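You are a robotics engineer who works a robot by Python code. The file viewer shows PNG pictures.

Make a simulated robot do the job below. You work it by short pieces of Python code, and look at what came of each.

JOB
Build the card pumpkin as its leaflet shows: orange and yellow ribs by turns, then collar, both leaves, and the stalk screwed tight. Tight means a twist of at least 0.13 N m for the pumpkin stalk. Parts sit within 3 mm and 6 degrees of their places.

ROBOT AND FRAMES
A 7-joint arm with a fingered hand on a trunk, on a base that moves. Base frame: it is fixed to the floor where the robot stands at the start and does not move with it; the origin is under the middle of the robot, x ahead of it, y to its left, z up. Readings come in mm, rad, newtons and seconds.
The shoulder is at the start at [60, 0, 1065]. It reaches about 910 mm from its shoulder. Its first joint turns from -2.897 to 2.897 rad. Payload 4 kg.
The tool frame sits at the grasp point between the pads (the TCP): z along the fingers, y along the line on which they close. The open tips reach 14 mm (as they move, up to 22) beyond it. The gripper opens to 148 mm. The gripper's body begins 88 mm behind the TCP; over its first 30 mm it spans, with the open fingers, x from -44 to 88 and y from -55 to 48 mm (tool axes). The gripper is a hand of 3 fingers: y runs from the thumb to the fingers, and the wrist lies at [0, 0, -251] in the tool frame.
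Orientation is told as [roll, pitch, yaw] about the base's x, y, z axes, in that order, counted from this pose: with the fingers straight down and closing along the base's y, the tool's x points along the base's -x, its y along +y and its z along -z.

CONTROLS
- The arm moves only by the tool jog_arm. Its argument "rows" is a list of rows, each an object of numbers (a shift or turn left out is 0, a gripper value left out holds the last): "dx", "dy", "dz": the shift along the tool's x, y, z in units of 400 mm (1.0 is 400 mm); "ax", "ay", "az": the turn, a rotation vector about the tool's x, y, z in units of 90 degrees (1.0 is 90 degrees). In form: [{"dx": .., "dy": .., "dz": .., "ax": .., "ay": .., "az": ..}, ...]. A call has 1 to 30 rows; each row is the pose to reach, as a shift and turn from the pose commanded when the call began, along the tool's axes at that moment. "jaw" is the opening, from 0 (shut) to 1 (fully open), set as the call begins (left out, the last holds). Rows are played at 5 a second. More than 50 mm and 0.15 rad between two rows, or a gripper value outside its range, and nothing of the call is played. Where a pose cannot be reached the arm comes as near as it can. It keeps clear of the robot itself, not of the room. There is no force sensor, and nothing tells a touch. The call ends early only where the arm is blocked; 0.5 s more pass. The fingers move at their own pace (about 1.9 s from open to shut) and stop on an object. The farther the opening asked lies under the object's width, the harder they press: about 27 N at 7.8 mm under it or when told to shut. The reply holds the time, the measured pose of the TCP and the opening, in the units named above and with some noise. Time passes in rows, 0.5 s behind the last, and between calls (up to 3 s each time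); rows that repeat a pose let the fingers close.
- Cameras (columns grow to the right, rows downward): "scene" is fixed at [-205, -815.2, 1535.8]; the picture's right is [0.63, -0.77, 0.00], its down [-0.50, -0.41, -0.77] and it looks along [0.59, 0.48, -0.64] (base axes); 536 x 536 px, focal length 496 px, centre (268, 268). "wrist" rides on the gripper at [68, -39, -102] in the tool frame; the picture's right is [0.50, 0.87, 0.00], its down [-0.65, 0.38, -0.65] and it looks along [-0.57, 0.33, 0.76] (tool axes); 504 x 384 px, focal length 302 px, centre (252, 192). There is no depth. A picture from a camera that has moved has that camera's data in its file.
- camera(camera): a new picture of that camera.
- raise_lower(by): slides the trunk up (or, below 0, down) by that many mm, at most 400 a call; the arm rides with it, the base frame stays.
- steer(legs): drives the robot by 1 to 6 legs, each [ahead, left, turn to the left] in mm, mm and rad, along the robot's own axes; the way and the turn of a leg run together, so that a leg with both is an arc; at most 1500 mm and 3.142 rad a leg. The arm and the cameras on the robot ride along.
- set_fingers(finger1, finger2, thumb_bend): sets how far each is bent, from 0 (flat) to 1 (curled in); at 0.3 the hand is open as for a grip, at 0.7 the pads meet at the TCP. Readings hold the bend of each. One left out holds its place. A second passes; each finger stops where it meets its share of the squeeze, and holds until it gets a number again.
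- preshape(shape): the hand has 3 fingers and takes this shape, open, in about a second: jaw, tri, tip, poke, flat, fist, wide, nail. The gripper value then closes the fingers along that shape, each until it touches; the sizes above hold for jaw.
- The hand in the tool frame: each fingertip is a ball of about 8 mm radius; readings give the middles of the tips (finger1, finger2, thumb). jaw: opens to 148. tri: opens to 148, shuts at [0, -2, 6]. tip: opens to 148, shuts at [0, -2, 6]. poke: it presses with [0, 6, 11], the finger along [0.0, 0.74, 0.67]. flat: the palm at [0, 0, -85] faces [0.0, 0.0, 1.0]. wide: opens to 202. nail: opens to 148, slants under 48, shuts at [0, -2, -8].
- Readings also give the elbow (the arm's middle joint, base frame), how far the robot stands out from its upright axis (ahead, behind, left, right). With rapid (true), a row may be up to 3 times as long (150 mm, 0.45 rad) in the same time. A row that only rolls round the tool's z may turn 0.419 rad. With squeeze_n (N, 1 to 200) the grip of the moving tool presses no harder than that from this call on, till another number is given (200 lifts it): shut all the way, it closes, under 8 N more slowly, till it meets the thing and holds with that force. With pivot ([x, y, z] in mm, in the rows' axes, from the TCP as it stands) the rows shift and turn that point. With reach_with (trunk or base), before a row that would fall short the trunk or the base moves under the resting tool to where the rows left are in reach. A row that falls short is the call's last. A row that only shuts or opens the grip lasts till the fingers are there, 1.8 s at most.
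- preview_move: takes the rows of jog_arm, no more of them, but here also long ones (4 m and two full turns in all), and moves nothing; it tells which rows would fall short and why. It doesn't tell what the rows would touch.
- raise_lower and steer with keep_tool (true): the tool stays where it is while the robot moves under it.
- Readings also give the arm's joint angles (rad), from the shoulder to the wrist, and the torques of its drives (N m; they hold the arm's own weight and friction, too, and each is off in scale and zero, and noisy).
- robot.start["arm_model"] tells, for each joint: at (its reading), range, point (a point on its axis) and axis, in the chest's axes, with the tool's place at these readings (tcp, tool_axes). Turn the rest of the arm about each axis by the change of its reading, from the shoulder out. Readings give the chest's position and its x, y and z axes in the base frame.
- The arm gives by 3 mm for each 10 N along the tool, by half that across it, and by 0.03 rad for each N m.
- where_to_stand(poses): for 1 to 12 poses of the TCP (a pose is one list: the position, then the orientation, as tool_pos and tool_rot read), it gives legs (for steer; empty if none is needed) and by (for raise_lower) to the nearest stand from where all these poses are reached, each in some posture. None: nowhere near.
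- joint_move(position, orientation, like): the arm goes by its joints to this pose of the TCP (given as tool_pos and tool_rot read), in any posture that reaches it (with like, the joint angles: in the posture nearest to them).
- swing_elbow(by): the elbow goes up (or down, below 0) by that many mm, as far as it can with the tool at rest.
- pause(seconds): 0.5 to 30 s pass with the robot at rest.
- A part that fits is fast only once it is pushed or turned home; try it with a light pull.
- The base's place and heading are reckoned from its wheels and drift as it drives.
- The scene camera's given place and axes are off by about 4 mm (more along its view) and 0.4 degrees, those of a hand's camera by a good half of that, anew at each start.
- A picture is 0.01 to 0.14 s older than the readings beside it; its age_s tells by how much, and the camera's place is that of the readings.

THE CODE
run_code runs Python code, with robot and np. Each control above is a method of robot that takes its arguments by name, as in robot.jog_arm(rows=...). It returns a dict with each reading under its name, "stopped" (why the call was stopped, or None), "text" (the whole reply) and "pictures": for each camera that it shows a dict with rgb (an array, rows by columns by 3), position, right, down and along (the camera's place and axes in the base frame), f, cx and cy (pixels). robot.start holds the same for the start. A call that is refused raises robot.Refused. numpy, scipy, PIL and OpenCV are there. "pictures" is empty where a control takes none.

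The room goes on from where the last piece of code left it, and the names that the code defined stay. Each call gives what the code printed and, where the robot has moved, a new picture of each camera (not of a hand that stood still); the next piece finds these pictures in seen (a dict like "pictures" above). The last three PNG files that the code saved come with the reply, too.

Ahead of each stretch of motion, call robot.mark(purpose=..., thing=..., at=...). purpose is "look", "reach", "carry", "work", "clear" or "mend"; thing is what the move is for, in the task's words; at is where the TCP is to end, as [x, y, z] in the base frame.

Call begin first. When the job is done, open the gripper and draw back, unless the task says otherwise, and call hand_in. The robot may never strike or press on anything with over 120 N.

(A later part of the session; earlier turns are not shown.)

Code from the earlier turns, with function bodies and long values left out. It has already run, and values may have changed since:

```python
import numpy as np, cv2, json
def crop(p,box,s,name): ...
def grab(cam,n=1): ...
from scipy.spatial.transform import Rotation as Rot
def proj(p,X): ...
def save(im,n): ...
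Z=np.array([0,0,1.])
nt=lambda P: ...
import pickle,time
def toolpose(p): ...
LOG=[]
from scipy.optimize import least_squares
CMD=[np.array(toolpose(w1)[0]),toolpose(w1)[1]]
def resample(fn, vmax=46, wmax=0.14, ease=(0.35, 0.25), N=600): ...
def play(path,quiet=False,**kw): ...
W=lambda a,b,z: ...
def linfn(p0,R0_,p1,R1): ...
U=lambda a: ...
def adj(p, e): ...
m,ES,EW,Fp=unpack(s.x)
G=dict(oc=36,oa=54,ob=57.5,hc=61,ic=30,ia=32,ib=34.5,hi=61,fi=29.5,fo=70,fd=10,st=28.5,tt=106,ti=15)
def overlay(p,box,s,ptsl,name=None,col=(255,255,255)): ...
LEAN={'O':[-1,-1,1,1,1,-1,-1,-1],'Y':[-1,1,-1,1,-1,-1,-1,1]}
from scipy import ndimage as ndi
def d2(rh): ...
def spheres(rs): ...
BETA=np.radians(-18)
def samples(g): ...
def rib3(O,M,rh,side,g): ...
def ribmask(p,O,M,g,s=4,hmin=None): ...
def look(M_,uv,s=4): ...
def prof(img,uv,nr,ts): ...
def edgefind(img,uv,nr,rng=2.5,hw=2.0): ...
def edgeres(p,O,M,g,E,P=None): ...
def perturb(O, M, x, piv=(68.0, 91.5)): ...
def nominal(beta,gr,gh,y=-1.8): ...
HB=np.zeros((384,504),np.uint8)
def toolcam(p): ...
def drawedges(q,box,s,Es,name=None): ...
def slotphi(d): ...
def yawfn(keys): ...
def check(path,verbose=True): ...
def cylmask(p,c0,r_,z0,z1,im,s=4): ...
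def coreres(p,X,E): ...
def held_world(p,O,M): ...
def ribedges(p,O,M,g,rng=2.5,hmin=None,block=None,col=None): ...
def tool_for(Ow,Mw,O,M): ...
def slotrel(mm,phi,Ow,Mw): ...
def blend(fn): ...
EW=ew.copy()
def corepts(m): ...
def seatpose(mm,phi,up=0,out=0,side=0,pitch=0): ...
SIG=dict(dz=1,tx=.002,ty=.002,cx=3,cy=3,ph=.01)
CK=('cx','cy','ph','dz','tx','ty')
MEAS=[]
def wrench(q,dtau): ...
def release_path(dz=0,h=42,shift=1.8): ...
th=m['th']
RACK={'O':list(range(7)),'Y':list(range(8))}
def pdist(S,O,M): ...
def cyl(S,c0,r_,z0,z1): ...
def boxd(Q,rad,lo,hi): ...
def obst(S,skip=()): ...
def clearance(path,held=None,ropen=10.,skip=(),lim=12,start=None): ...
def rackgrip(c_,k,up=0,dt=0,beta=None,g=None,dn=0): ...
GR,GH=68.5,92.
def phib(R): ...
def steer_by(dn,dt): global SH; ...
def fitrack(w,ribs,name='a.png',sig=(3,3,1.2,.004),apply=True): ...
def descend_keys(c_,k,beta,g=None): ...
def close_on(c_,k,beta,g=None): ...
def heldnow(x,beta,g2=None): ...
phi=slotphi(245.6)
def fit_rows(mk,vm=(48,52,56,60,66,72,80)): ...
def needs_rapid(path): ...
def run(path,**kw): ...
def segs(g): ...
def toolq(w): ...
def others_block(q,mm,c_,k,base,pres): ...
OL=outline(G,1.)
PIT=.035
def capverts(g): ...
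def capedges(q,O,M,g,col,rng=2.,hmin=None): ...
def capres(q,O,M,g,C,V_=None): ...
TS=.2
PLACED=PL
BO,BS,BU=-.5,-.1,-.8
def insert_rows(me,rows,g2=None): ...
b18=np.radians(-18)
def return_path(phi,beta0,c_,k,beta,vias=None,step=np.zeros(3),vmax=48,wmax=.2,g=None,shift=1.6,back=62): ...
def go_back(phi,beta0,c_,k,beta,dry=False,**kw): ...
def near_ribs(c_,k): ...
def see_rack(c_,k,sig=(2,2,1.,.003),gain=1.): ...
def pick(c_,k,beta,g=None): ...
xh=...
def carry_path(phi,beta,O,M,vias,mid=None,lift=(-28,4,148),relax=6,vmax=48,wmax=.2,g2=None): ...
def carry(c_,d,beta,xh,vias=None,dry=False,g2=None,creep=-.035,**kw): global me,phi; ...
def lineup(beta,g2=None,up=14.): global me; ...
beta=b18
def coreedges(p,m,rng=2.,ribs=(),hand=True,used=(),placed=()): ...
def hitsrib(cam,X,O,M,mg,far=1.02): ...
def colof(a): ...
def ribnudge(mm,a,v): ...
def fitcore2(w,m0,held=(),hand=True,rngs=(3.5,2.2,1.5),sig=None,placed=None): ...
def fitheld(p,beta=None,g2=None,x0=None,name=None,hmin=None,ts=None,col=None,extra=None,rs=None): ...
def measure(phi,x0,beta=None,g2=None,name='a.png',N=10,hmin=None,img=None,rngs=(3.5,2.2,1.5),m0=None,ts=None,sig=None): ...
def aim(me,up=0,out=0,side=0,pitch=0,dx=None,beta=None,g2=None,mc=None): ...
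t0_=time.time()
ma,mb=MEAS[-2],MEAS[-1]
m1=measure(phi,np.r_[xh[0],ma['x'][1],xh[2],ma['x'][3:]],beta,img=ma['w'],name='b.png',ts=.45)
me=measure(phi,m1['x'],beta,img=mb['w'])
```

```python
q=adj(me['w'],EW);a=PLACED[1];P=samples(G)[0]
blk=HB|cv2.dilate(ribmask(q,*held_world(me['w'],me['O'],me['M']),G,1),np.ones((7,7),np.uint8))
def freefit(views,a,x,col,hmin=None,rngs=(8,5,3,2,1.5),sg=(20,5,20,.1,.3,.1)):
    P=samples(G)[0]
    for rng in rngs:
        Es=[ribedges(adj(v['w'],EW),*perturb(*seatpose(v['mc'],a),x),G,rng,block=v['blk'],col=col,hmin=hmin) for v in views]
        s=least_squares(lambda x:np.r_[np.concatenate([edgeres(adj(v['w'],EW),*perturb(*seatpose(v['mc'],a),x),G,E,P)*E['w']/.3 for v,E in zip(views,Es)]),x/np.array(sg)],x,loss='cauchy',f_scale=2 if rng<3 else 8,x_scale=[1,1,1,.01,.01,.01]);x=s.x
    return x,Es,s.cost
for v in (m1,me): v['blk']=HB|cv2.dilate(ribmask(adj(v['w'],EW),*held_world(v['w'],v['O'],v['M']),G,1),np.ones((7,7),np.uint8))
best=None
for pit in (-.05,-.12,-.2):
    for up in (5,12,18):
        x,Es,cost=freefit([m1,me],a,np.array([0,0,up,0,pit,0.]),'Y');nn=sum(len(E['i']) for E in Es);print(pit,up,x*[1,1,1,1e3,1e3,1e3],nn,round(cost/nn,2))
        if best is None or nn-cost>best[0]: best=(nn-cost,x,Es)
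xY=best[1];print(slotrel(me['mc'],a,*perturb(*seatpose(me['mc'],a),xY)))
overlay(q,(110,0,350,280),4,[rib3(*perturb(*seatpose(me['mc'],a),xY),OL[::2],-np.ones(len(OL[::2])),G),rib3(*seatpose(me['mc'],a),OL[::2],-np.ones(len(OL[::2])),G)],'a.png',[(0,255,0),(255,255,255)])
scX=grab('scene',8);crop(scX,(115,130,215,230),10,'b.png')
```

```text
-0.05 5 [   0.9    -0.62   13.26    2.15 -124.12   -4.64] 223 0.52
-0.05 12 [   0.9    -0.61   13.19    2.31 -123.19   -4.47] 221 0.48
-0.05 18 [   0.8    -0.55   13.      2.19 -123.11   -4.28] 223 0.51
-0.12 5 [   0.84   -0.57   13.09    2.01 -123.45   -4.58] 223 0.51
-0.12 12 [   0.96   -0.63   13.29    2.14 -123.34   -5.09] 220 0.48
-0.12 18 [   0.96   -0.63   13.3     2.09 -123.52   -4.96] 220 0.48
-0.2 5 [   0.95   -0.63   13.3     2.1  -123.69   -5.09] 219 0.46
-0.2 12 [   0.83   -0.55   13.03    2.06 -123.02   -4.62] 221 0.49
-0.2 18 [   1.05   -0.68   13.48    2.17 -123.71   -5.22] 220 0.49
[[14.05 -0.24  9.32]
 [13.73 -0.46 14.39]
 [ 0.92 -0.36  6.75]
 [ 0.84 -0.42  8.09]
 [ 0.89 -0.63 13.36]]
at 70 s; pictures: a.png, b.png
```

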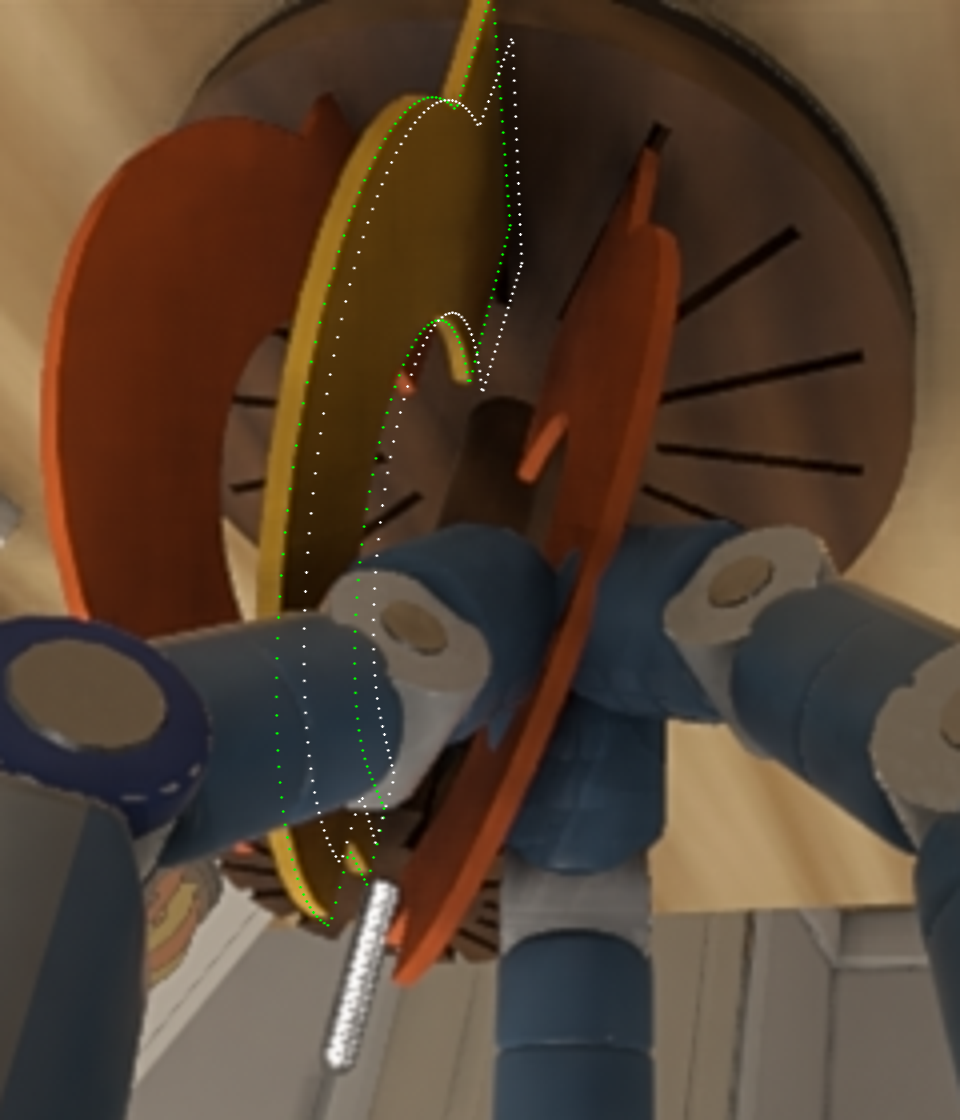

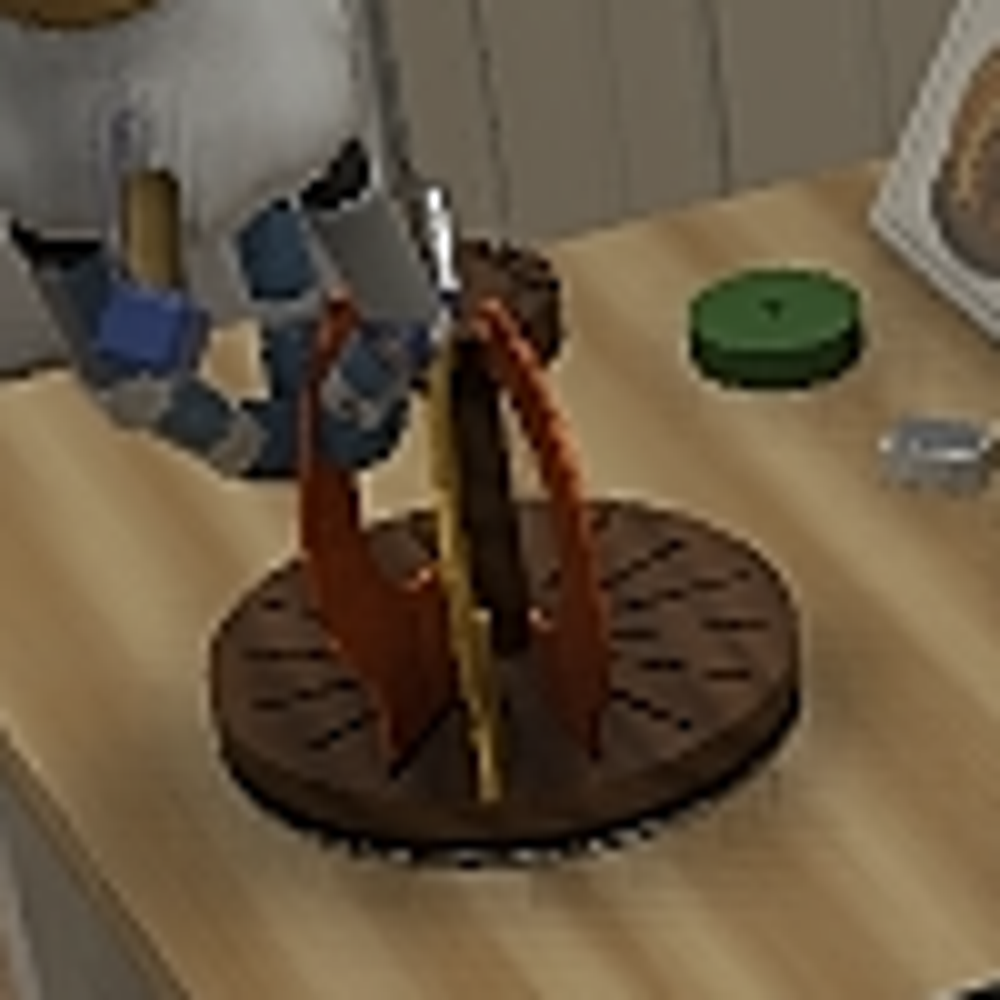

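```python
YP=perturb(*seatpose(m,PLACED[1]),xY)
def handclear(p,R,ro,plates):
    S=spheres(ro if not np.isscalar(ro) else [ro]*3);S4=np.c_[p+S[:,:3]@R.T,S[:,3]]
    return [[round(float(pdist(S4[S[:,4]==i],*pl).min()),1) for i in range(3)] for pl in plates]
for up in (14,10,7,4,1):
    p,R=tool_for(*seatpose(m,phi,up=up-.8,pitch=.03),me['O'],me['M']);y=-np.cross(Z,U(np.array(phi)))
    print(up,'shut',handclear(p,R,8.5,[YP])[0],[('open',ro,sh,handclear(p+y*sh,R,ro,[YP,seatpose(m,phi,up=up-.8,pitch=.03)])) for ro,sh in ((17,2.5),(18,5))])
print(LOG[-1]['fingertips'],LOG[-1]['bend'])
```

```text
14 shut [26.5, 19.7, 6.2] [('open', 17, 2.5, [[35.9, 22.4, 2.4], [5.0, 1.8, 2.1]]), ('open', 18, 5, [[39.0, 24.8, 3.6], [8.1, 4.7, 0.6]])]
10 shut [26.5, 19.8, 4.9] [('open', 17, 2.5, [[35.9, 22.4, 1.4], [5.0, 1.8, 2.1]]), ('open', 18, 5, [[39.1, 24.8, 2.6], [8.1, 4.7, 0.6]])]
7 shut [26.5, 19.8, 3.8] [('open', 17, 2.5, [[35.9, 22.4, 0.7], [5.0, 1.8, 2.1]]), ('open', 18, 5, [[39.1, 24.8, 1.9], [8.1, 4.7, 0.6]])]
4 shut [26.5, 19.8, 2.9] [('open', 17, 2.5, [[35.9, 22.5, -0.0], [5.0, 1.8, 2.1]]), ('open', 18, 5, [[39.1, 24.9, 1.1], [8.1, 4.7, 0.6]])]
1 shut [26.5, 19.8, 1.7] [('open', 17, 2.5, [[35.9, 22.7, -1.1], [5.0, 1.8, 2.1]]), ('open', 18, 5, [[39.1, 25.1, 0.1], [8.1, 4.7, 0.6]])]
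[[6.0, 3.0, 5.5], [-3.7, 3.6, 4.1], [0.0, -8.7, 5.2]] [0.71, 0.71, 0.69]
at 70 s; pictures: none, as the robot has not moved
```

```python
def zoomfoot(me,name='a.png'):
    q=adj(me['w'],EW);Ow,Mw=held_world(me['w'],me['O'],me['M']);mc=me['mc'];o=OL[OL[:,1]<28];uv=proj(q,rib3(Ow,Mw,np.array([[50.,-5]]),[0],G))[0].astype(int)
    box=(uv[0]-32,max(uv[1]-40,0),uv[0]+32,max(uv[1]-40,0)+80);e=U(np.array(me['ph_']));s_=np.cross(Z,e);c0=np.array([mc['cx'],mc['cy'],mc['zd']+mc['dz']])
    sl=np.vstack([c0+np.linspace(mc['ri'],mc['ro'],22)[:,None]*e+s_*d for d in(-1.37,1.37)])
    q=dict(q);q['rgb']=(255*(q['rgb']/255.)**.6).astype(np.uint8)
    a=overlay(q,box,11,[rib3(Ow,Mw,o[::2],np.ones(len(o[::2])),G),rib3(Ow,Mw,o[::2],-np.ones(len(o[::2])),G),sl],None,[(0,255,0),(0,120,255),(255,255,255)]);b=overlay(q,box,11,[]);save(np.hstack([a,b]),name)
zoomfoot(me)
```

```text
at 70 s; pictures: a.png
```

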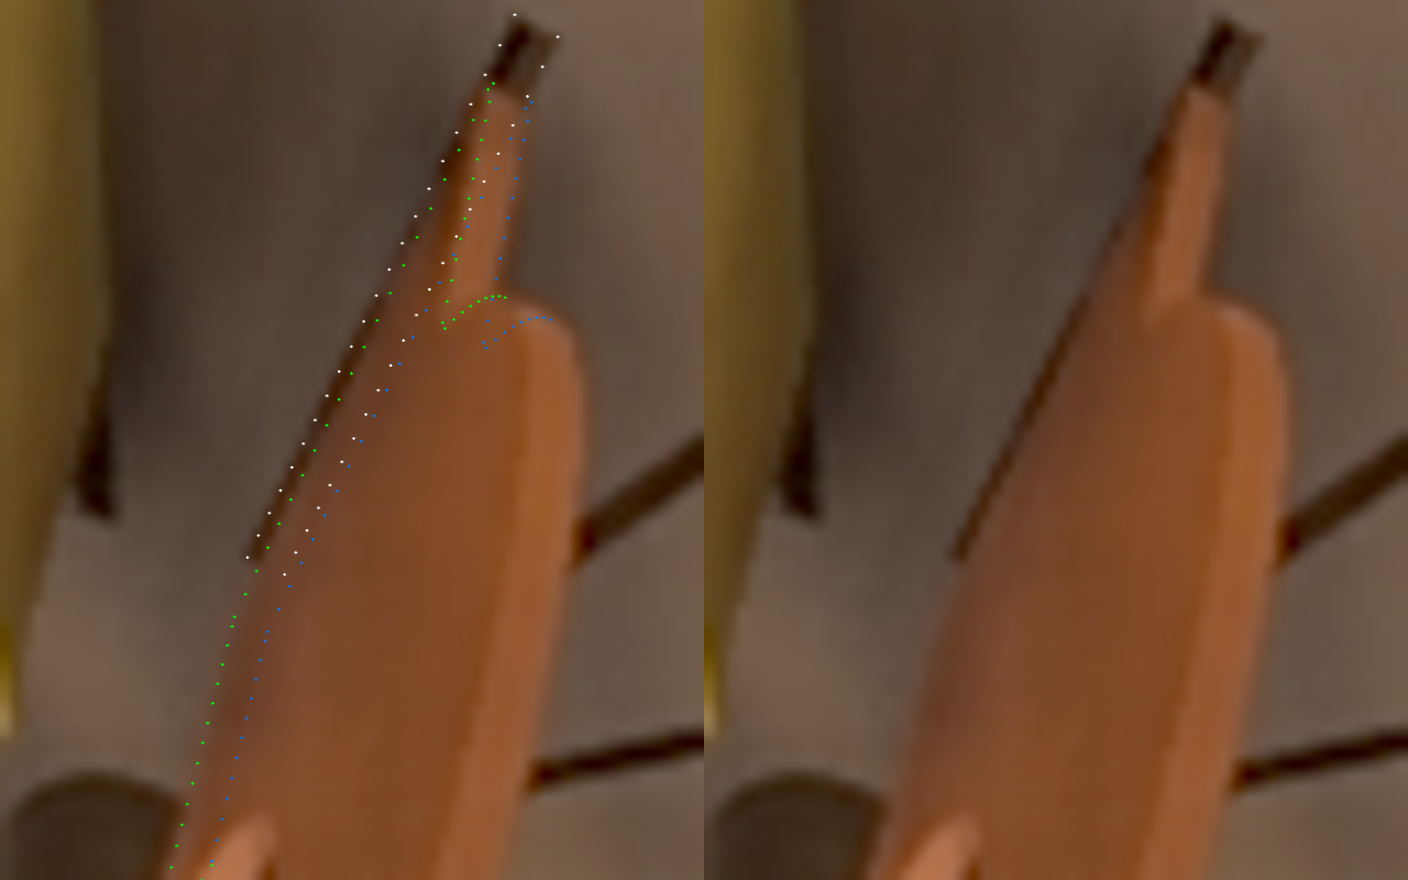

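```python
INS=[(13.4,-.7,0,PIT),(12.8,-.7,0,PIT),(12,-.7,0,PIT),(11.2,-.3,0,PIT),(10.4,.2,0,PIT),(9,.2,0,PIT),(7,.2,0,.03),(7,.2,0,.03)]
def insert(beta,g2=None,rows=None):
    global me
    tq0=np.array(LOG[-1]['joint torques']);x0=me['x'].copy()
    robot.mark(purpose='work',thing=('orange' if colof(me['phi'])=='O' else 'yellow')+' rib',at=aim(me,g2=g2)[0].tolist())
    r=play(insert_rows(me,rows or INS,g2),quiet=True);F_=wrench(r['joint angles'],np.array(r['joint torques'])-tq0)
    me=measure(me['phi'],me['x'],beta,g2,hmin=-6,ts=1.5,name='b.png');me['tq0']=tq0
    ok=me['rel'][1,2]<7.8 and me['rel'][2,2]<9.3 and np.abs(me['rel'][:3,1]-BS).max()<.9 and F_[2]<3.5
    print('force',F_,'slip',(me['x']-x0)*[1,1,1,1e3,1e3,1e3],'IN' if ok else 'NOT IN');return ok
def seat(beta,g2=None,to=.3):
    global me
    tq0=me['tq0'];r=play(insert_rows(me,[(max(4.5,to+2),0,0,.018),(max(2,to+.8),0,0,.005),(to,0,0,.002),(to,0,0,.002)],g2),quiet=True);print('force',wrench(r['joint angles'],np.array(r['joint torques'])-tq0))
    me=measure(me['phi'],me['x'],beta,g2,hmin=1,N=6,name=None)
PLs=list(PLACED);PLACED=[PLs[0]]
ok=insert(beta)
if ok: seat(beta,to=3.)
```

```text
held [0.84 0.89 2.18] [  3.15  32.35 153.43] 101 0.14 | core [-0.95 -1.73 -0.98  0.19 -0.22  0.62] 88 0.1 | arm [ 0.57 -1.    3.73]
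  out/side/up  foot in [-0.7   0.21 13.41] foot out [-0.77  1.7  11.48] tab [ 4.4  -1.29 13.95] grip [ 4.17  0.68 11.45] {268: [0.2, 0.1, 0.5, 0.5]}
force [0.39 0.44 8.63] slip [ 0.68  0.3   1.21  4.38 13.28 38.16] NOT IN
at 73 s; pictures: scene, wrist, b.png
```

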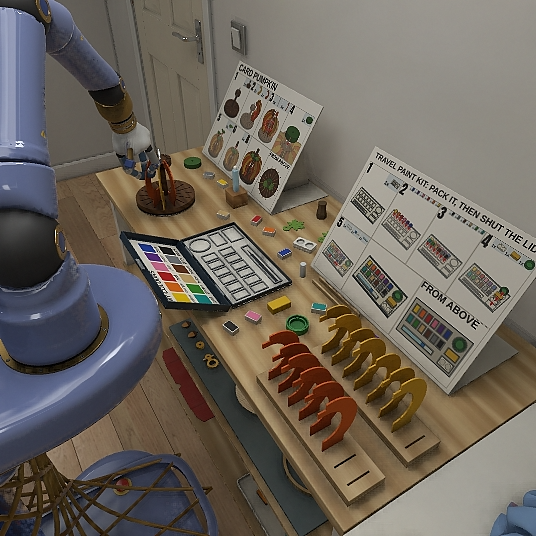

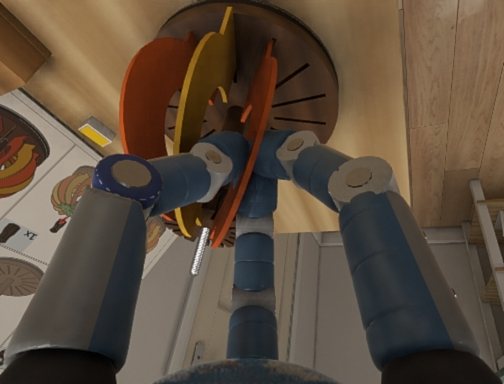

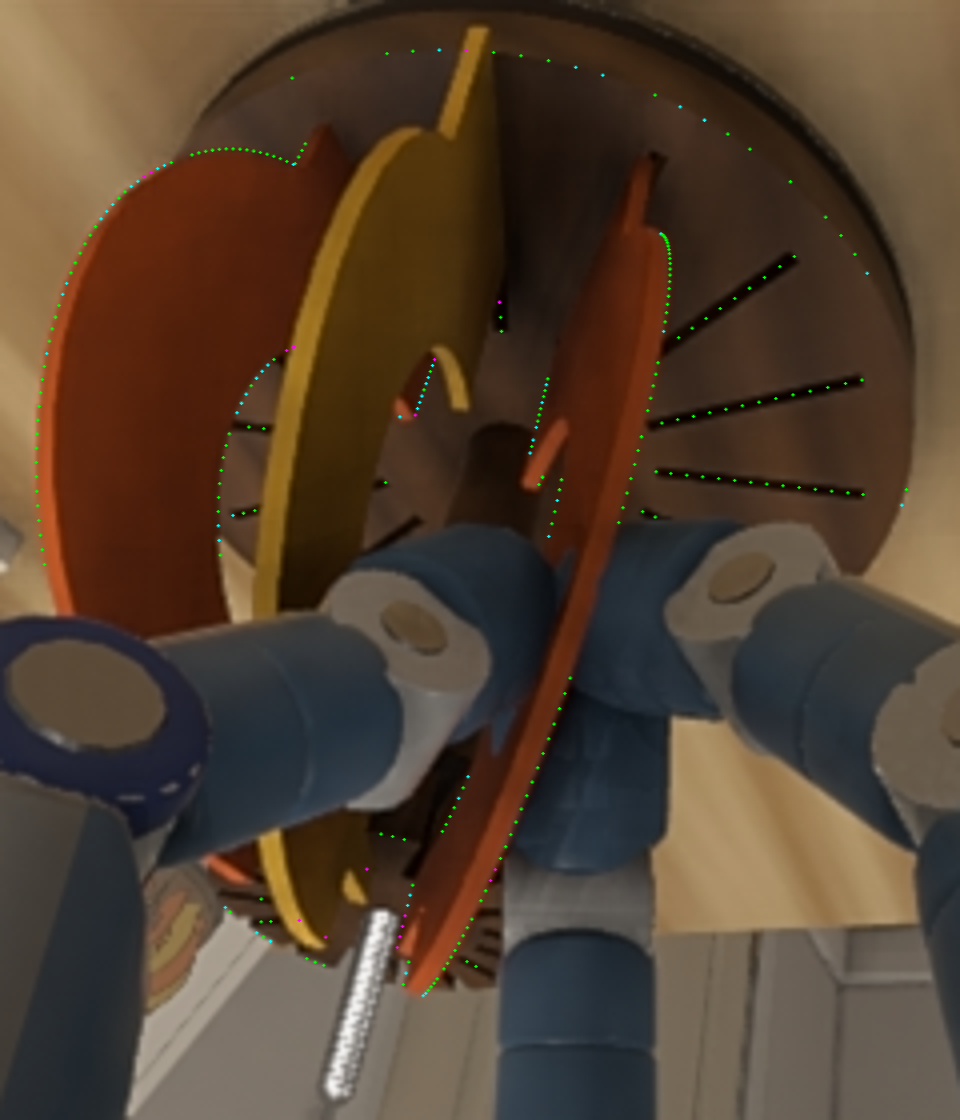

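```python
mprev=MEAS[-2];print(mprev['rel'][1])
robot.mark(purpose='mend',thing='orange rib',at=aim(mprev)[0].tolist())
mx={**mprev,'O':me['O'],'M':me['M']}
k=aim(mx,up=17+BU,out=-.8+BO,side=BS,pitch=PIT)
r=play([(CMD[0]+Z*6.5,CMD[1]),linfn(CMD[0]+Z*6.5,CMD[1],*k)(.6),k,k],quiet=True);print(r['time_s'],r['fingertips'])
me=measure(phi,me['x'],beta,ts=1.)
```

```text
[-2.61 -0.18 13.57]
73.8 [[6.2, 3.9, 5.3], [-3.8, 5.0, 4.8], [0.0, -8.7, 5.2]]
held [0.14 0.01 1.22] [  2.79  31.02 116.53] 111 0.13 | core [-0.49 -0.95 -1.2  -1.33 -1.   -0.6 ] 89 0.09 | arm [ 0.74  0.02 -2.  ]
  out/side/up  foot in [-0.77  0.64 16.32] foot out [-0.81 -0.74 15.13] tab [ 2.33  1.06 16.68] grip [ 2.19 -0.73 15.15] {268: [0.2, 0.1, 0.5, 0.6]}
at 74 s; pictures: scene, wrist, a.png
```

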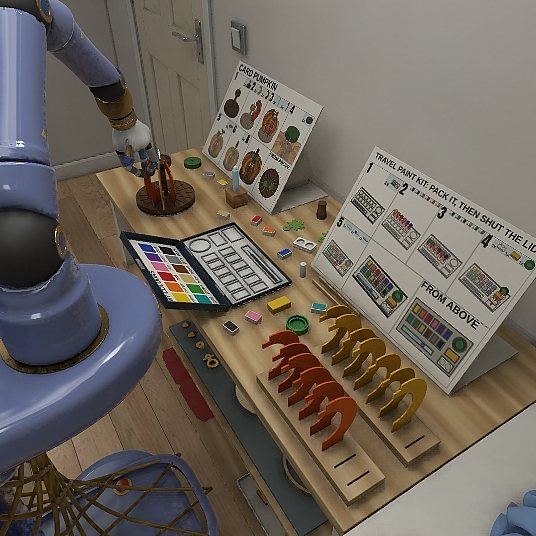

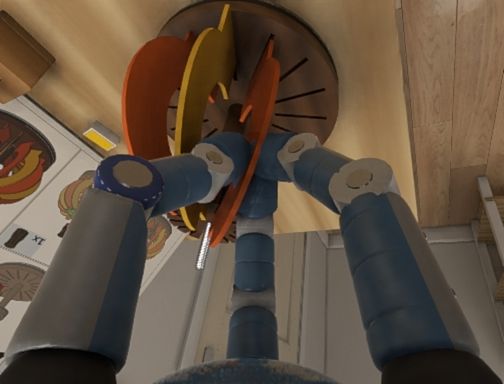

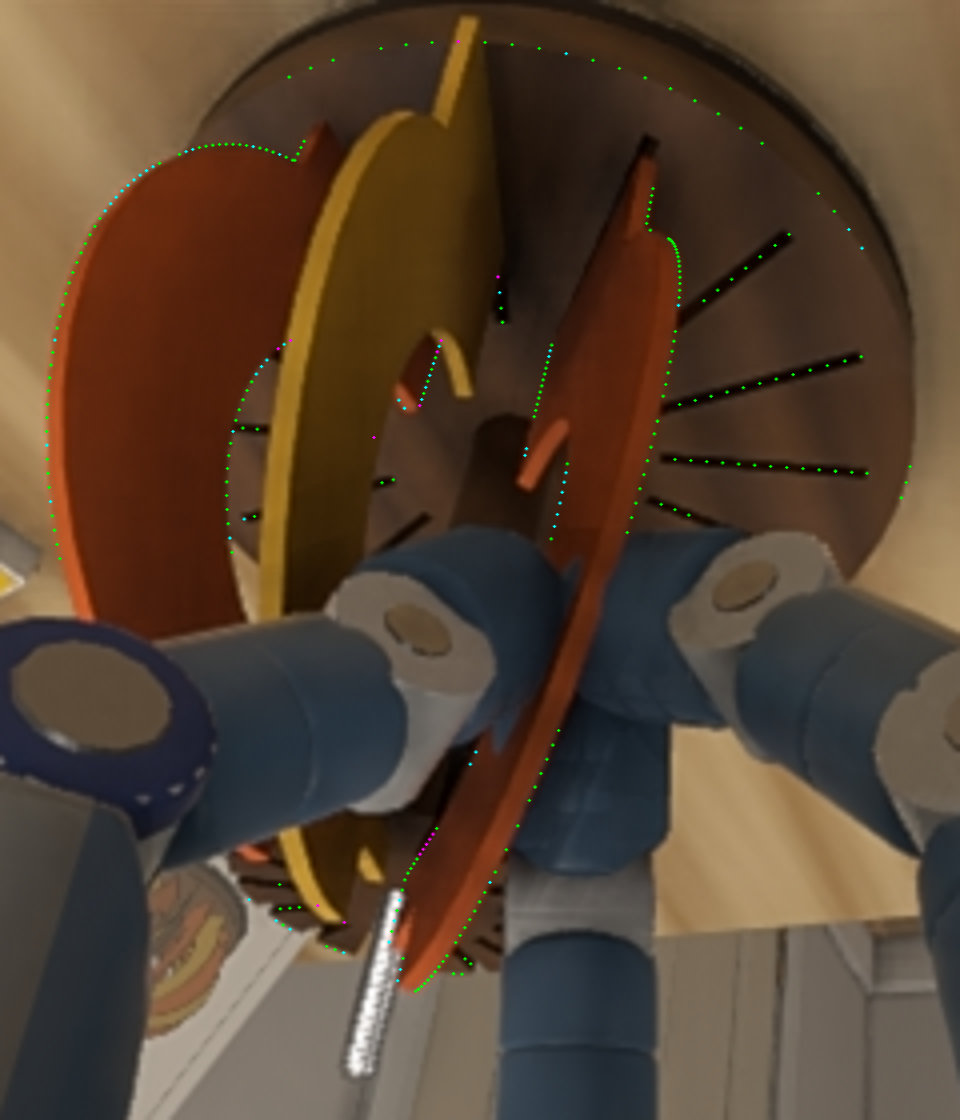

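```python
def nudge(beta,g2=None,up=13.2,outg=-.8):
    # translation only: corner on the slot's line
    global me
    e=U(np.array(me['ph_']));s_=np.cross(Z,e);rel=me['rel'][1]
    k=(CMD[0]+e*np.clip(outg+BO-rel[0],-.6,.6)+s_*(BS-rel[1])+Z*min(0,up+BU-rel[2]),CMD[1].copy())
    play([k,k],quiet=True);me=measure(me['phi'],me['x'],beta,g2);return me['rel'][:3,1]-BS
err=lineup(beta,up=14.8);print(err)
if abs(err[1])<.8 and abs(err[0]-err[1])<.6: err=nudge(beta);print(err)
zoomfoot(me,'b.png')
```

```text
held [0.17 0.04 1.31] [  2.1   31.98 115.4 ] 105 0.12 | core [-0.37 -1.36 -0.56  0.66 -1.22  1.12] 88 0.08 | arm [ 1.5  -0.02  0.54]
  out/side/up  foot in [-2.02 -0.25 16.09] foot out [-2.05 -0.39 14.61] tab [ 1.84  0.18 16.52] grip [ 1.7  -0.02 14.61] {268: [0.3, 0.1, 0.6, 0.8]}
[-0.15 -0.29  0.28]
held [0.1  0.02 1.34] [  4.14  27.49 115.86] 106 0.15 | core [-0.66 -1.4   0.27  0.84  0.11 -0.28] 93 0.09 | arm [ 1.67 -0.98  0.48]
  out/side/up  foot in [-1.13  0.91 13.48] foot out [-1.15  0.78 12.13] tab [ 2.38  1.19 13.88] grip [ 2.25  1.01 12.14] {268: [0.2, 0.1, 0.6, 0.7]}
[1.01 0.88 1.29]
at 76 s; pictures: scene, wrist, a.png, b.png
```

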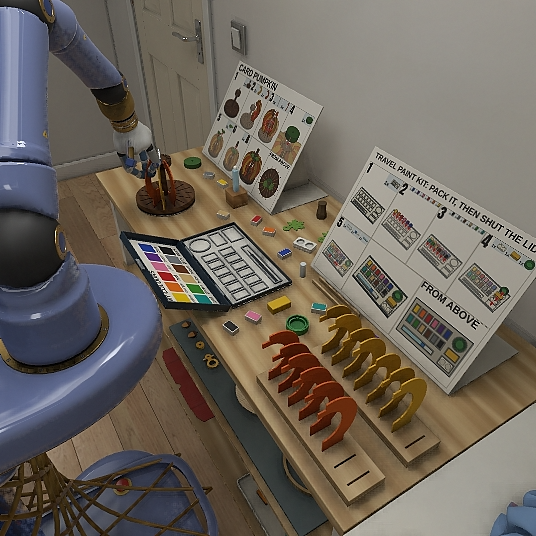

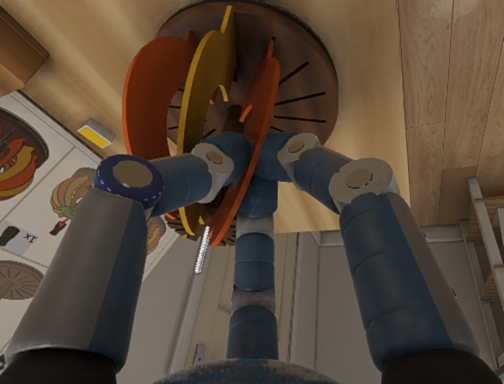

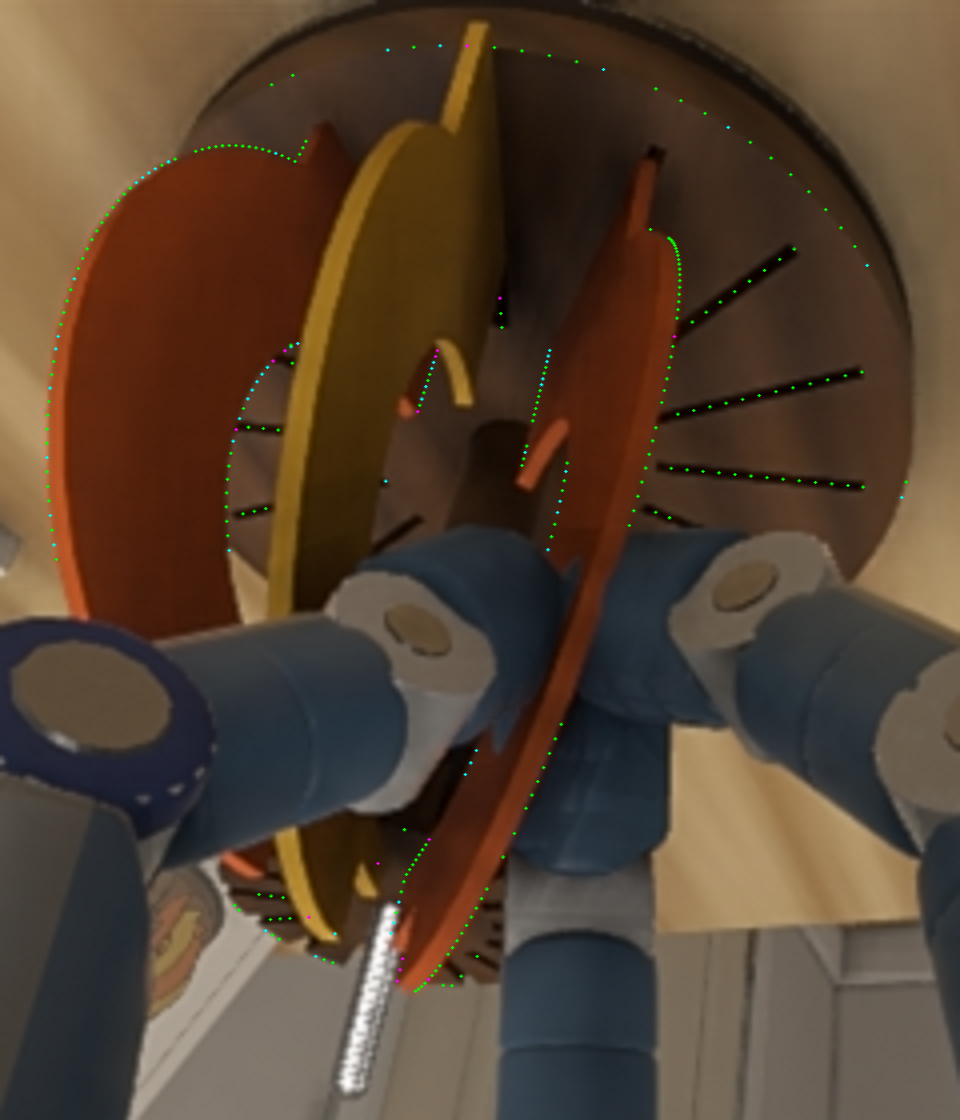

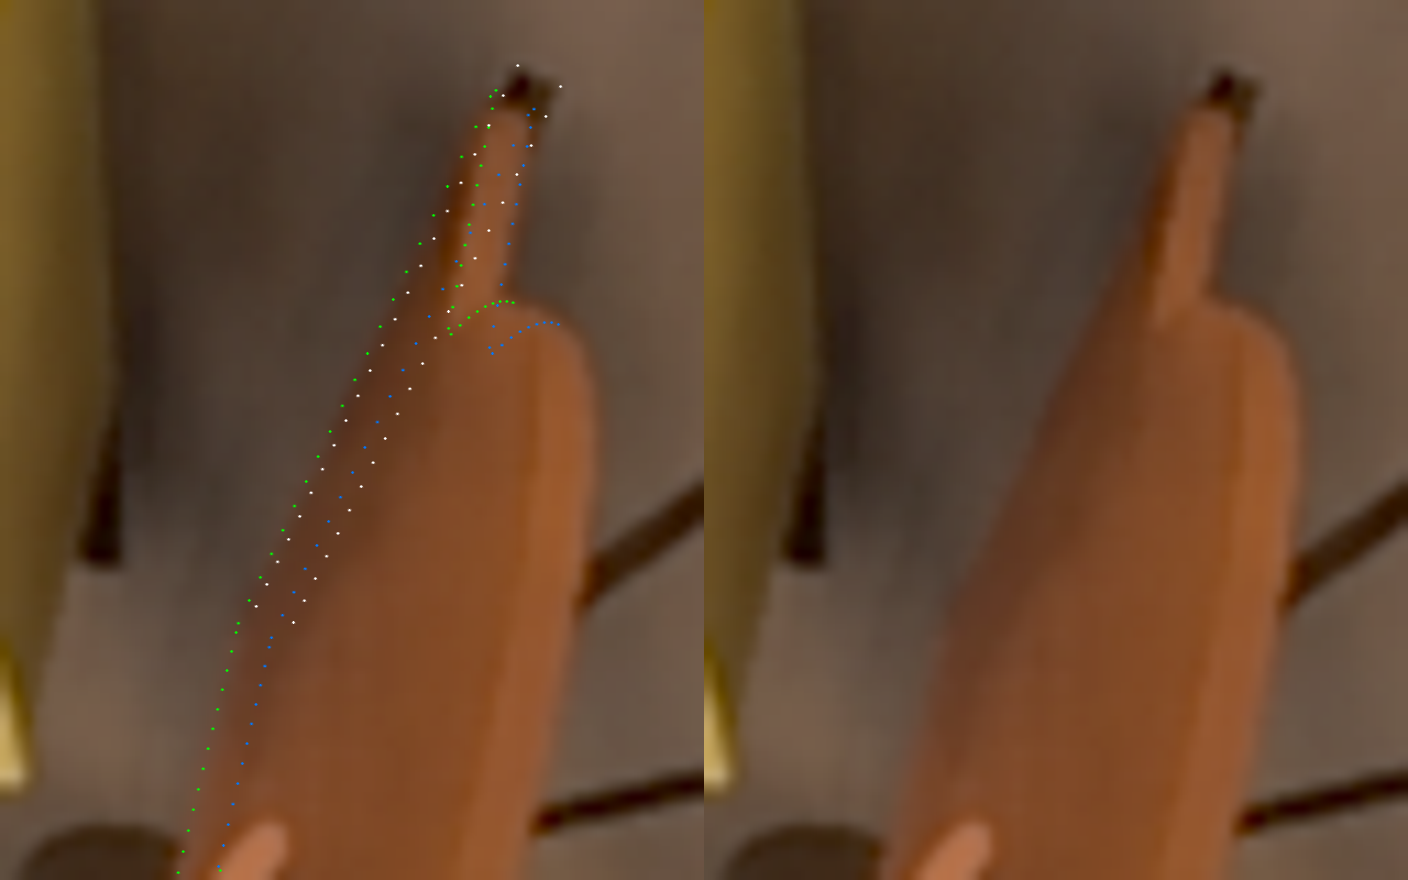

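```python
def truepose(q):
    mc=q['mc'];Oa,Ma=seatpose(mc,mc['ph']);Ob,Mb=seatpose(m,m['ph']);Rr=Mb@Ma.T
    return Ob+Rr@(q['tp']-Oa),Rr@q['R']
seen_t=set()
for q in MEAS:
    key=tuple(q['tp'].round(2))
    if key in seen_t: continue
    seen_t.add(key);p,R=truepose(q);e=U(np.array(q['phi']));Fm=np.stack([e,np.cross(Z,e),Z],1);ft=q['O']+q['M']@[70,0,-12]
    L=[l for l in LOG if l['time_s']==q['time']][-1]
    print(q['time'],'cmd',((q['cmd'][0]-[m['cx'],m['cy'],m['zd']])@Fm),'tcp err',(p-q['cmd'][0])@Fm,'rot',Rot.from_matrix(R@q['cmd'][1].T).as_rotvec()@Fm*1e3,'foot err',(p+R@ft-q['cmd'][0]-q['cmd'][1]@ft)@Fm,L['joint angles'],L['chest position'])
```

```text
26.4 cmd [ 70.67  -0.52 107.34] tcp err [-1.35 -1.05  0.22] rot [ 1.87 -2.25 -0.08] foot err [-1.11 -0.85  0.22] [-0.466, 0.705, 0.286, 1.682, 0.105, 0.534, -2.545] [-49.8, -143.4, 1133.9]
27.1 cmd [ 74.86  -1.39 108.94] tcp err [-1.06 -0.5  -0.52] rot [ 2.44 -3.3   3.03] foot err [-0.72 -0.25 -0.52] [-0.447, 0.693, 0.297, 1.705, 0.11, 0.517, -2.559] [-49.8, -143.5, 1133.9]
28.2 cmd [ 74.35  -2.14 108.  ] tcp err [-0.92 -0.46 -0.11] rot [ 3.12 -2.94  4.47] foot err [-0.62 -0.14 -0.11] [-0.449, 0.695, 0.297, 1.707, 0.11, 0.515, -2.555] [-49.9, -143.4, 1133.9]
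29.4 cmd [ 74.13  -2.06 101.44] tcp err [-0.01  0.36  0.33] rot [5.   0.51 5.48] foot err [-0.07  0.87  0.34] [-0.447, 0.709, 0.297, 1.707, 0.106, 0.501, -2.559] [-49.9, -143.4, 1133.9]
30.4 cmd [73.33 -2.56 92.14] tcp err [-0.32  0.09  0.58] rot [ 5.12 -0.09  4.77] foot err [-0.32  0.61  0.59] [-0.449, 0.726, 0.297, 1.707, 0.103, 0.483, -2.559] [-50.0, -143.5, 1133.9]
30.8 cmd [73.33 -2.56 90.14] tcp err [-0.58  0.2   2.27] rot [5.8  0.62 4.72] foot err [-0.66  0.79  2.28] [-0.45, 0.728, 0.297, 1.707, 0.101, 0.48, -2.559] [-50.3, -143.6, 1134.0]
31.5 cmd [73.33 -2.56 94.14] tcp err [-0.71  0.16 -0.66] rot [ 5.07 -0.29  4.99] foot err [-0.69  0.68 -0.65] [-0.449, 0.724, 0.298, 1.707, 0.101, 0.487, -2.555] [-50.0, -143.5, 1133.9]
49.6 cmd [ 71.58  -1.05 117.08] tcp err [-1.82  0.82 -0.75] rot [-3.41 -4.72 -1.84] foot err [-1.31  0.45 -0.75] [-0.906, 0.752, 0.003, 1.489, 0.063, 0.698, -1.864] [-54.9, -216.1, 1135.3]
50.5 cmd [ 74.63  -2.81 111.89] tcp err [-1.72  0.38  0.31] rot [-5.22  0.92 -2.55] foot err [-1.81 -0.17  0.3 ] [-0.953, 0.737, -0.031, 1.538, 0.024, 0.639, -1.829] [-55.0, -216.1, 1135.3]
51.0 cmd [ 74.48  -2.32 109.06] tcp err [-1.55  0.47 -0.26] rot [-3.35 -0.39 -6.97] foot err [-1.49  0.12 -0.26] [-0.951, 0.744, -0.03, 1.538, 0.024, 0.634, -1.829] [-55.0, -216.1, 1135.3]
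52.5 cmd [ 74.68  -2.53 102.59] tcp err [-1.63  0.93 -0.47] rot [-2.05  3.02 -1.55] foot err [-1.95  0.71 -0.46] [-0.946, 0.756, -0.024, 1.539, 0.021, 0.621, -1.838] [-54.9, -216.1, 1135.3]
53.3 cmd [71.56 -3.01 96.17] tcp err [-1.62  0.6   0.05] rot [-4.83 -0.07 -3.32] foot err [-1.6   0.07  0.03] [-0.96, 0.791, -0.035, 1.485, 0.014, 0.672, -1.815] [-54.9, -216.0, 1135.3]
69.3 cmd [ 75.86  -2.3  115.7 ] tcp err [-1.91 -0.16 -0.75] rot [-3.39 -5.5  -5.11] foot err [-1.28 -0.49 -0.81] [-1.173, 0.696, -0.19, 1.658, -0.03, 0.468, -1.253] [-54.9, -216.1, 1135.6]
70.4 cmd [ 75.71  -2.41 110.73] tcp err [-2.12 -0.44 -0.45] rot [-2.24  0.7  -5.91] foot err [-2.18 -0.66 -0.45] [-1.178, 0.712, -0.202, 1.642, 0.009, 0.482, -1.178] [-55.0, -216.1, 1135.6]
72.5 cmd [ 76.34  -2.21 103.42] tcp err [-1.68  0.09  3.53] rot [ 2.46  4.3  -7.72] foot err [-2.11  0.38  3.56] [-1.178, 0.723, -0.204, 1.632, 0.009, 0.496, -1.169] [-56.2, -216.0, 1135.1]
73.8 cmd [ 75.    -2.44 112.23] tcp err [-1.65 -0.32 -0.59] rot [-1.47 -4.87 -2.35] foot err [-1.12 -0.47 -0.61] [-1.176, 0.723, -0.206, 1.607, 0.019, 0.538, -1.148] [-55.5, -214.8, 1134.5]
74.7 cmd [ 75.26  -1.76 111.08] tcp err [-2.33 -0.26 -0.07] rot [-4.42 -4.96 -4.59] foot err [-1.78 -0.72 -0.1 ] [-1.159, 0.717, -0.188, 1.62, 0.016, 0.517, -1.18] [-55.5, -214.8, 1134.5]
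75.6 cmd [ 75.86  -1.47 108.87] tcp err [-2.3   0.5  -0.35] rot [-4.87 -3.61 -4.73] foot err [-1.9  -0.01 -0.38] [-1.157, 0.719, -0.187, 1.623, 0.016, 0.51, -1.182] [-55.5, -214.8, 1134.5]
at 76 s; pictures: none, as the robot has not moved
```

```python
err=nudge(beta,up=12.9);print(err)
if abs(err[1])>.22: err=nudge(beta,up=12.9);print(err)
zoomfoot(me,'b.png')
```

```text
held [0.07 0.01 1.38] [  3.57  27.84 114.95] 111 0.17 | core [ 0.18 -1.    0.42  0.12 -1.11 -0.19] 88 0.09 | arm [ 1.98 -0.52 -0.56]
  out/side/up  foot in [-1.03 -0.23 13.26] foot out [-1.05 -0.4  11.89] tab [ 2.55  0.12 13.67] grip [ 2.42 -0.1  11.9 ] {268: [0.2, 0.1, 0.6, 0.8]}
[-0.13 -0.3   0.22]
held [0.04 0.01 1.42] [  3.12  27.02 115.18] 110 0.17 | core [ 0.25 -1.12  0.19  0.14 -1.3  -0.17] 86 0.09 | arm [ 1.74 -0.45 -0.56]
  out/side/up  foot in [-1.02 -0.28 13.26] foot out [-1.05 -0.43 11.93] tab [ 2.46  0.14 13.66] grip [ 2.33 -0.06 11.94] {268: [0.2, 0.1, 0.6, 0.8]}
[-0.18 -0.33  0.24]
at 77 s; pictures: scene, wrist, a.png, b.png
```

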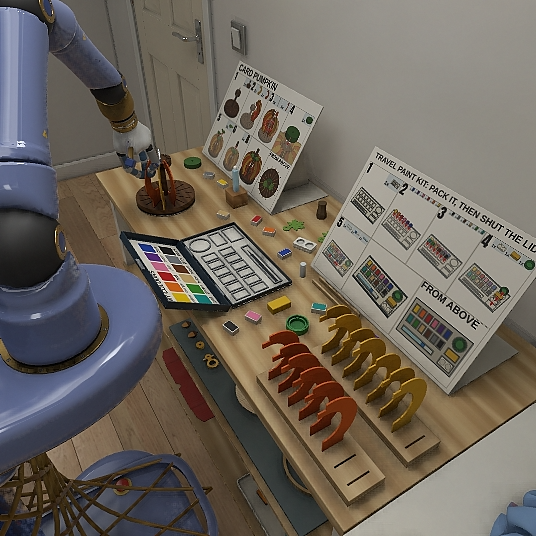

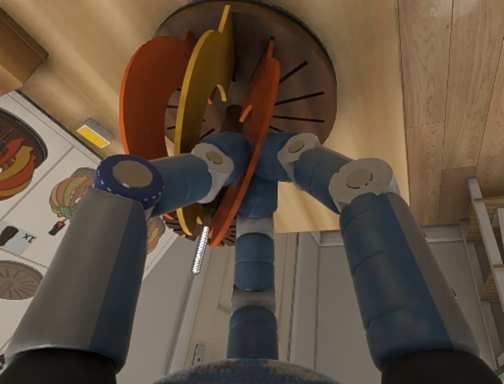

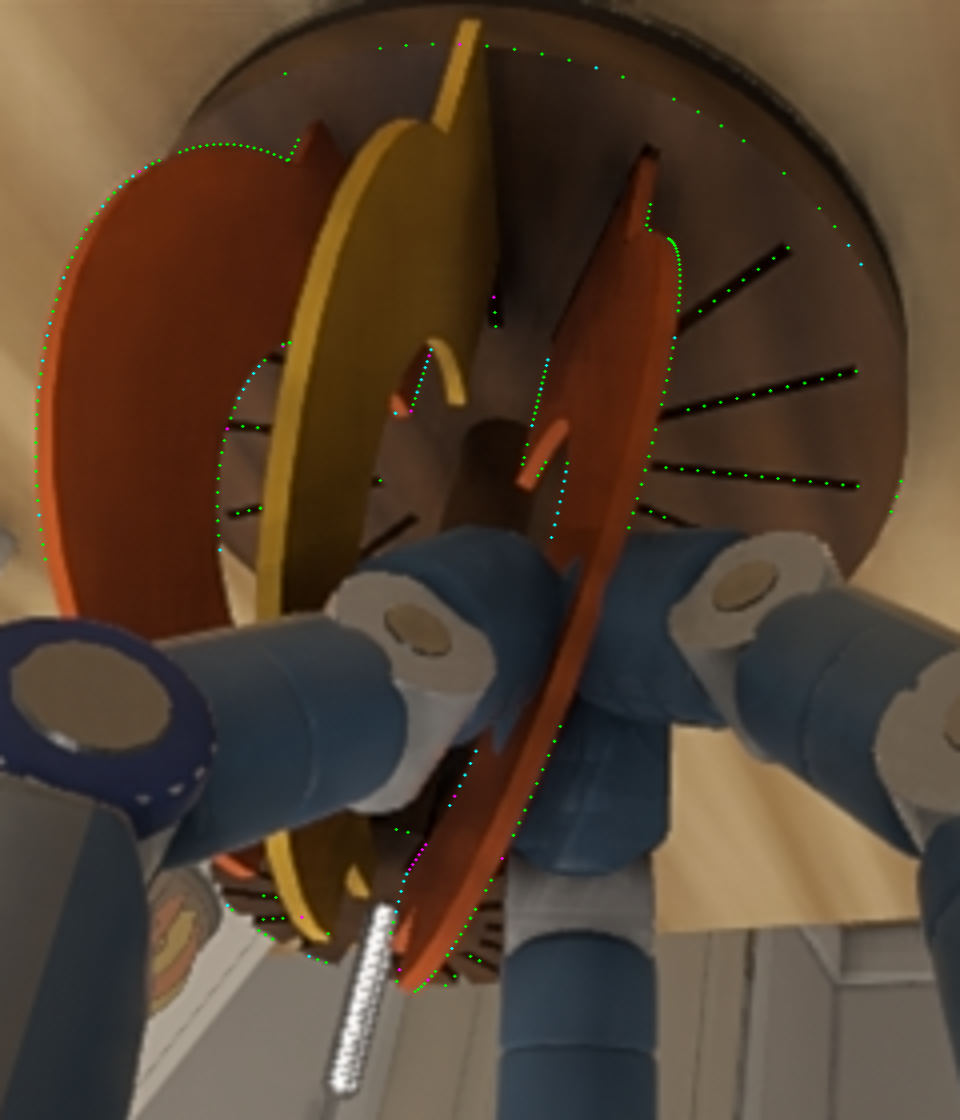

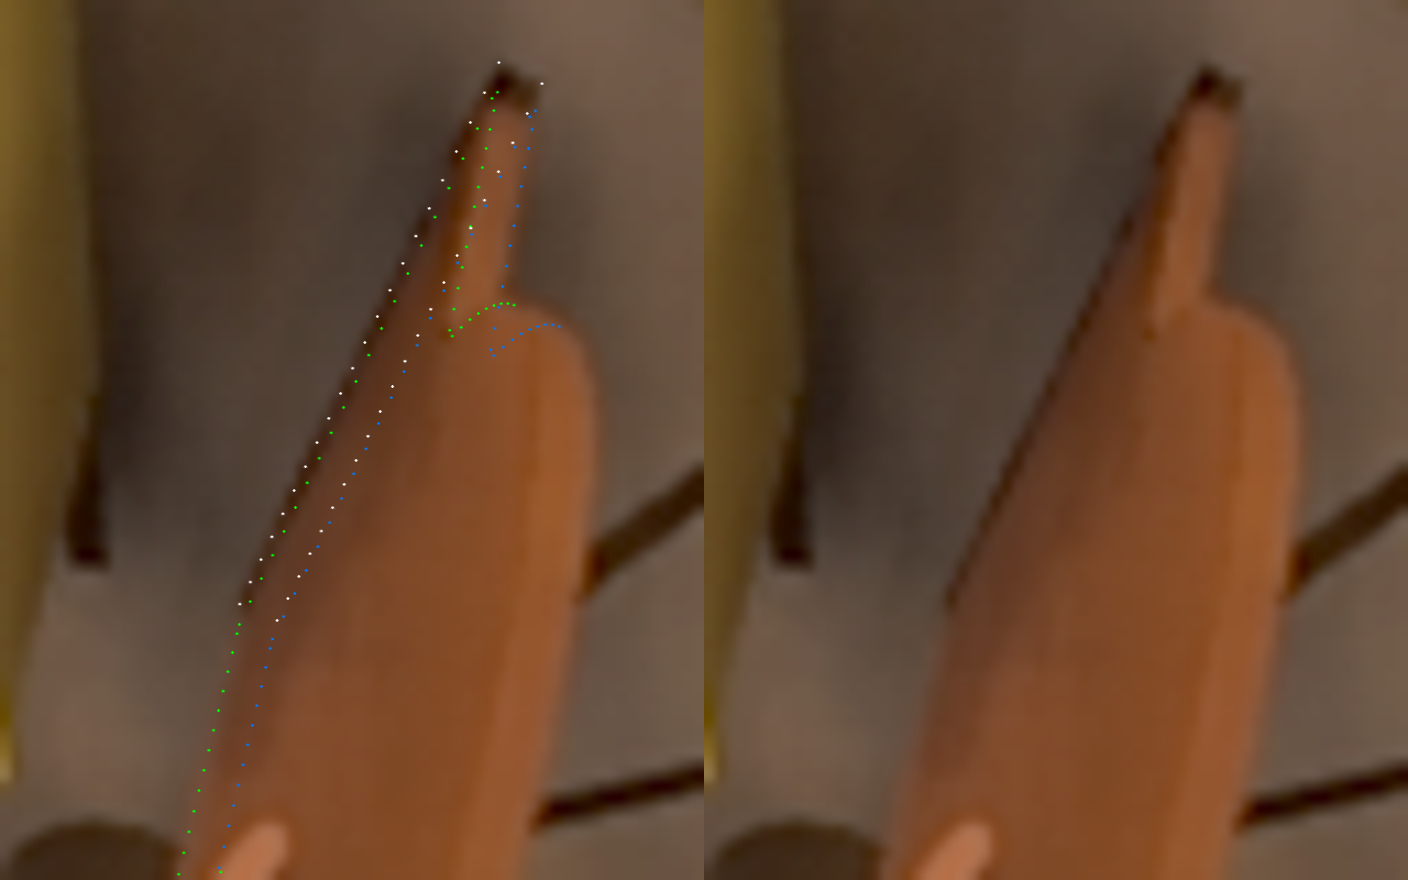

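```python
def down(beta,ds,g2=None,hmin=-8):
    # ds: rows of (down, out, side) from the present command
    global me
    e=U(np.array(me['ph_']));s_=np.cross(Z,e);tq0=np.array(LOG[-1]['joint torques']);p0,R=CMD[0].copy(),CMD[1].copy()
    r=play([(p0-Z*d+e*o+s_*sd,R) for d,o,sd in ds],quiet=True);F_=wrench(r['joint angles'],np.array(r['joint torques'])-tq0)
    me=measure(me['phi'],me['x'],beta,g2,hmin=hmin,ts=.4);print('force',F_);return F_
robot.mark(purpose='work',thing='orange rib',at=aim(me)[0].tolist())
tq0=np.array(LOG[-1]['joint torques'])
F_=down(beta,[(.5,0,0),(1,0,0),(1.5,.2,0),(2,.5,0),(2.4,.6,0),(2.4,.6,0)]);zoomfoot(me,'b.png')
```

```text
held [0.05 0.01 1.43] [  4.37  27.2  115.71] 105 0.16 | core [ 0.02 -0.11 -2.15 -0.1  -1.79 -1.04] 91 0.11 | arm [ 1.58  0.87 -0.57]
  out/side/up  foot in [-0.68 -0.33 11.16] foot out [-0.7  -0.47  9.83] tab [ 2.8  -0.02 11.56] grip [ 2.67 -0.21  9.84] {268: [0.2, 0.1, 0.5, 0.6]}
force [ 0.16 -0.21 -0.12]
at 79 s; pictures: scene, wrist, a.png, b.png
```

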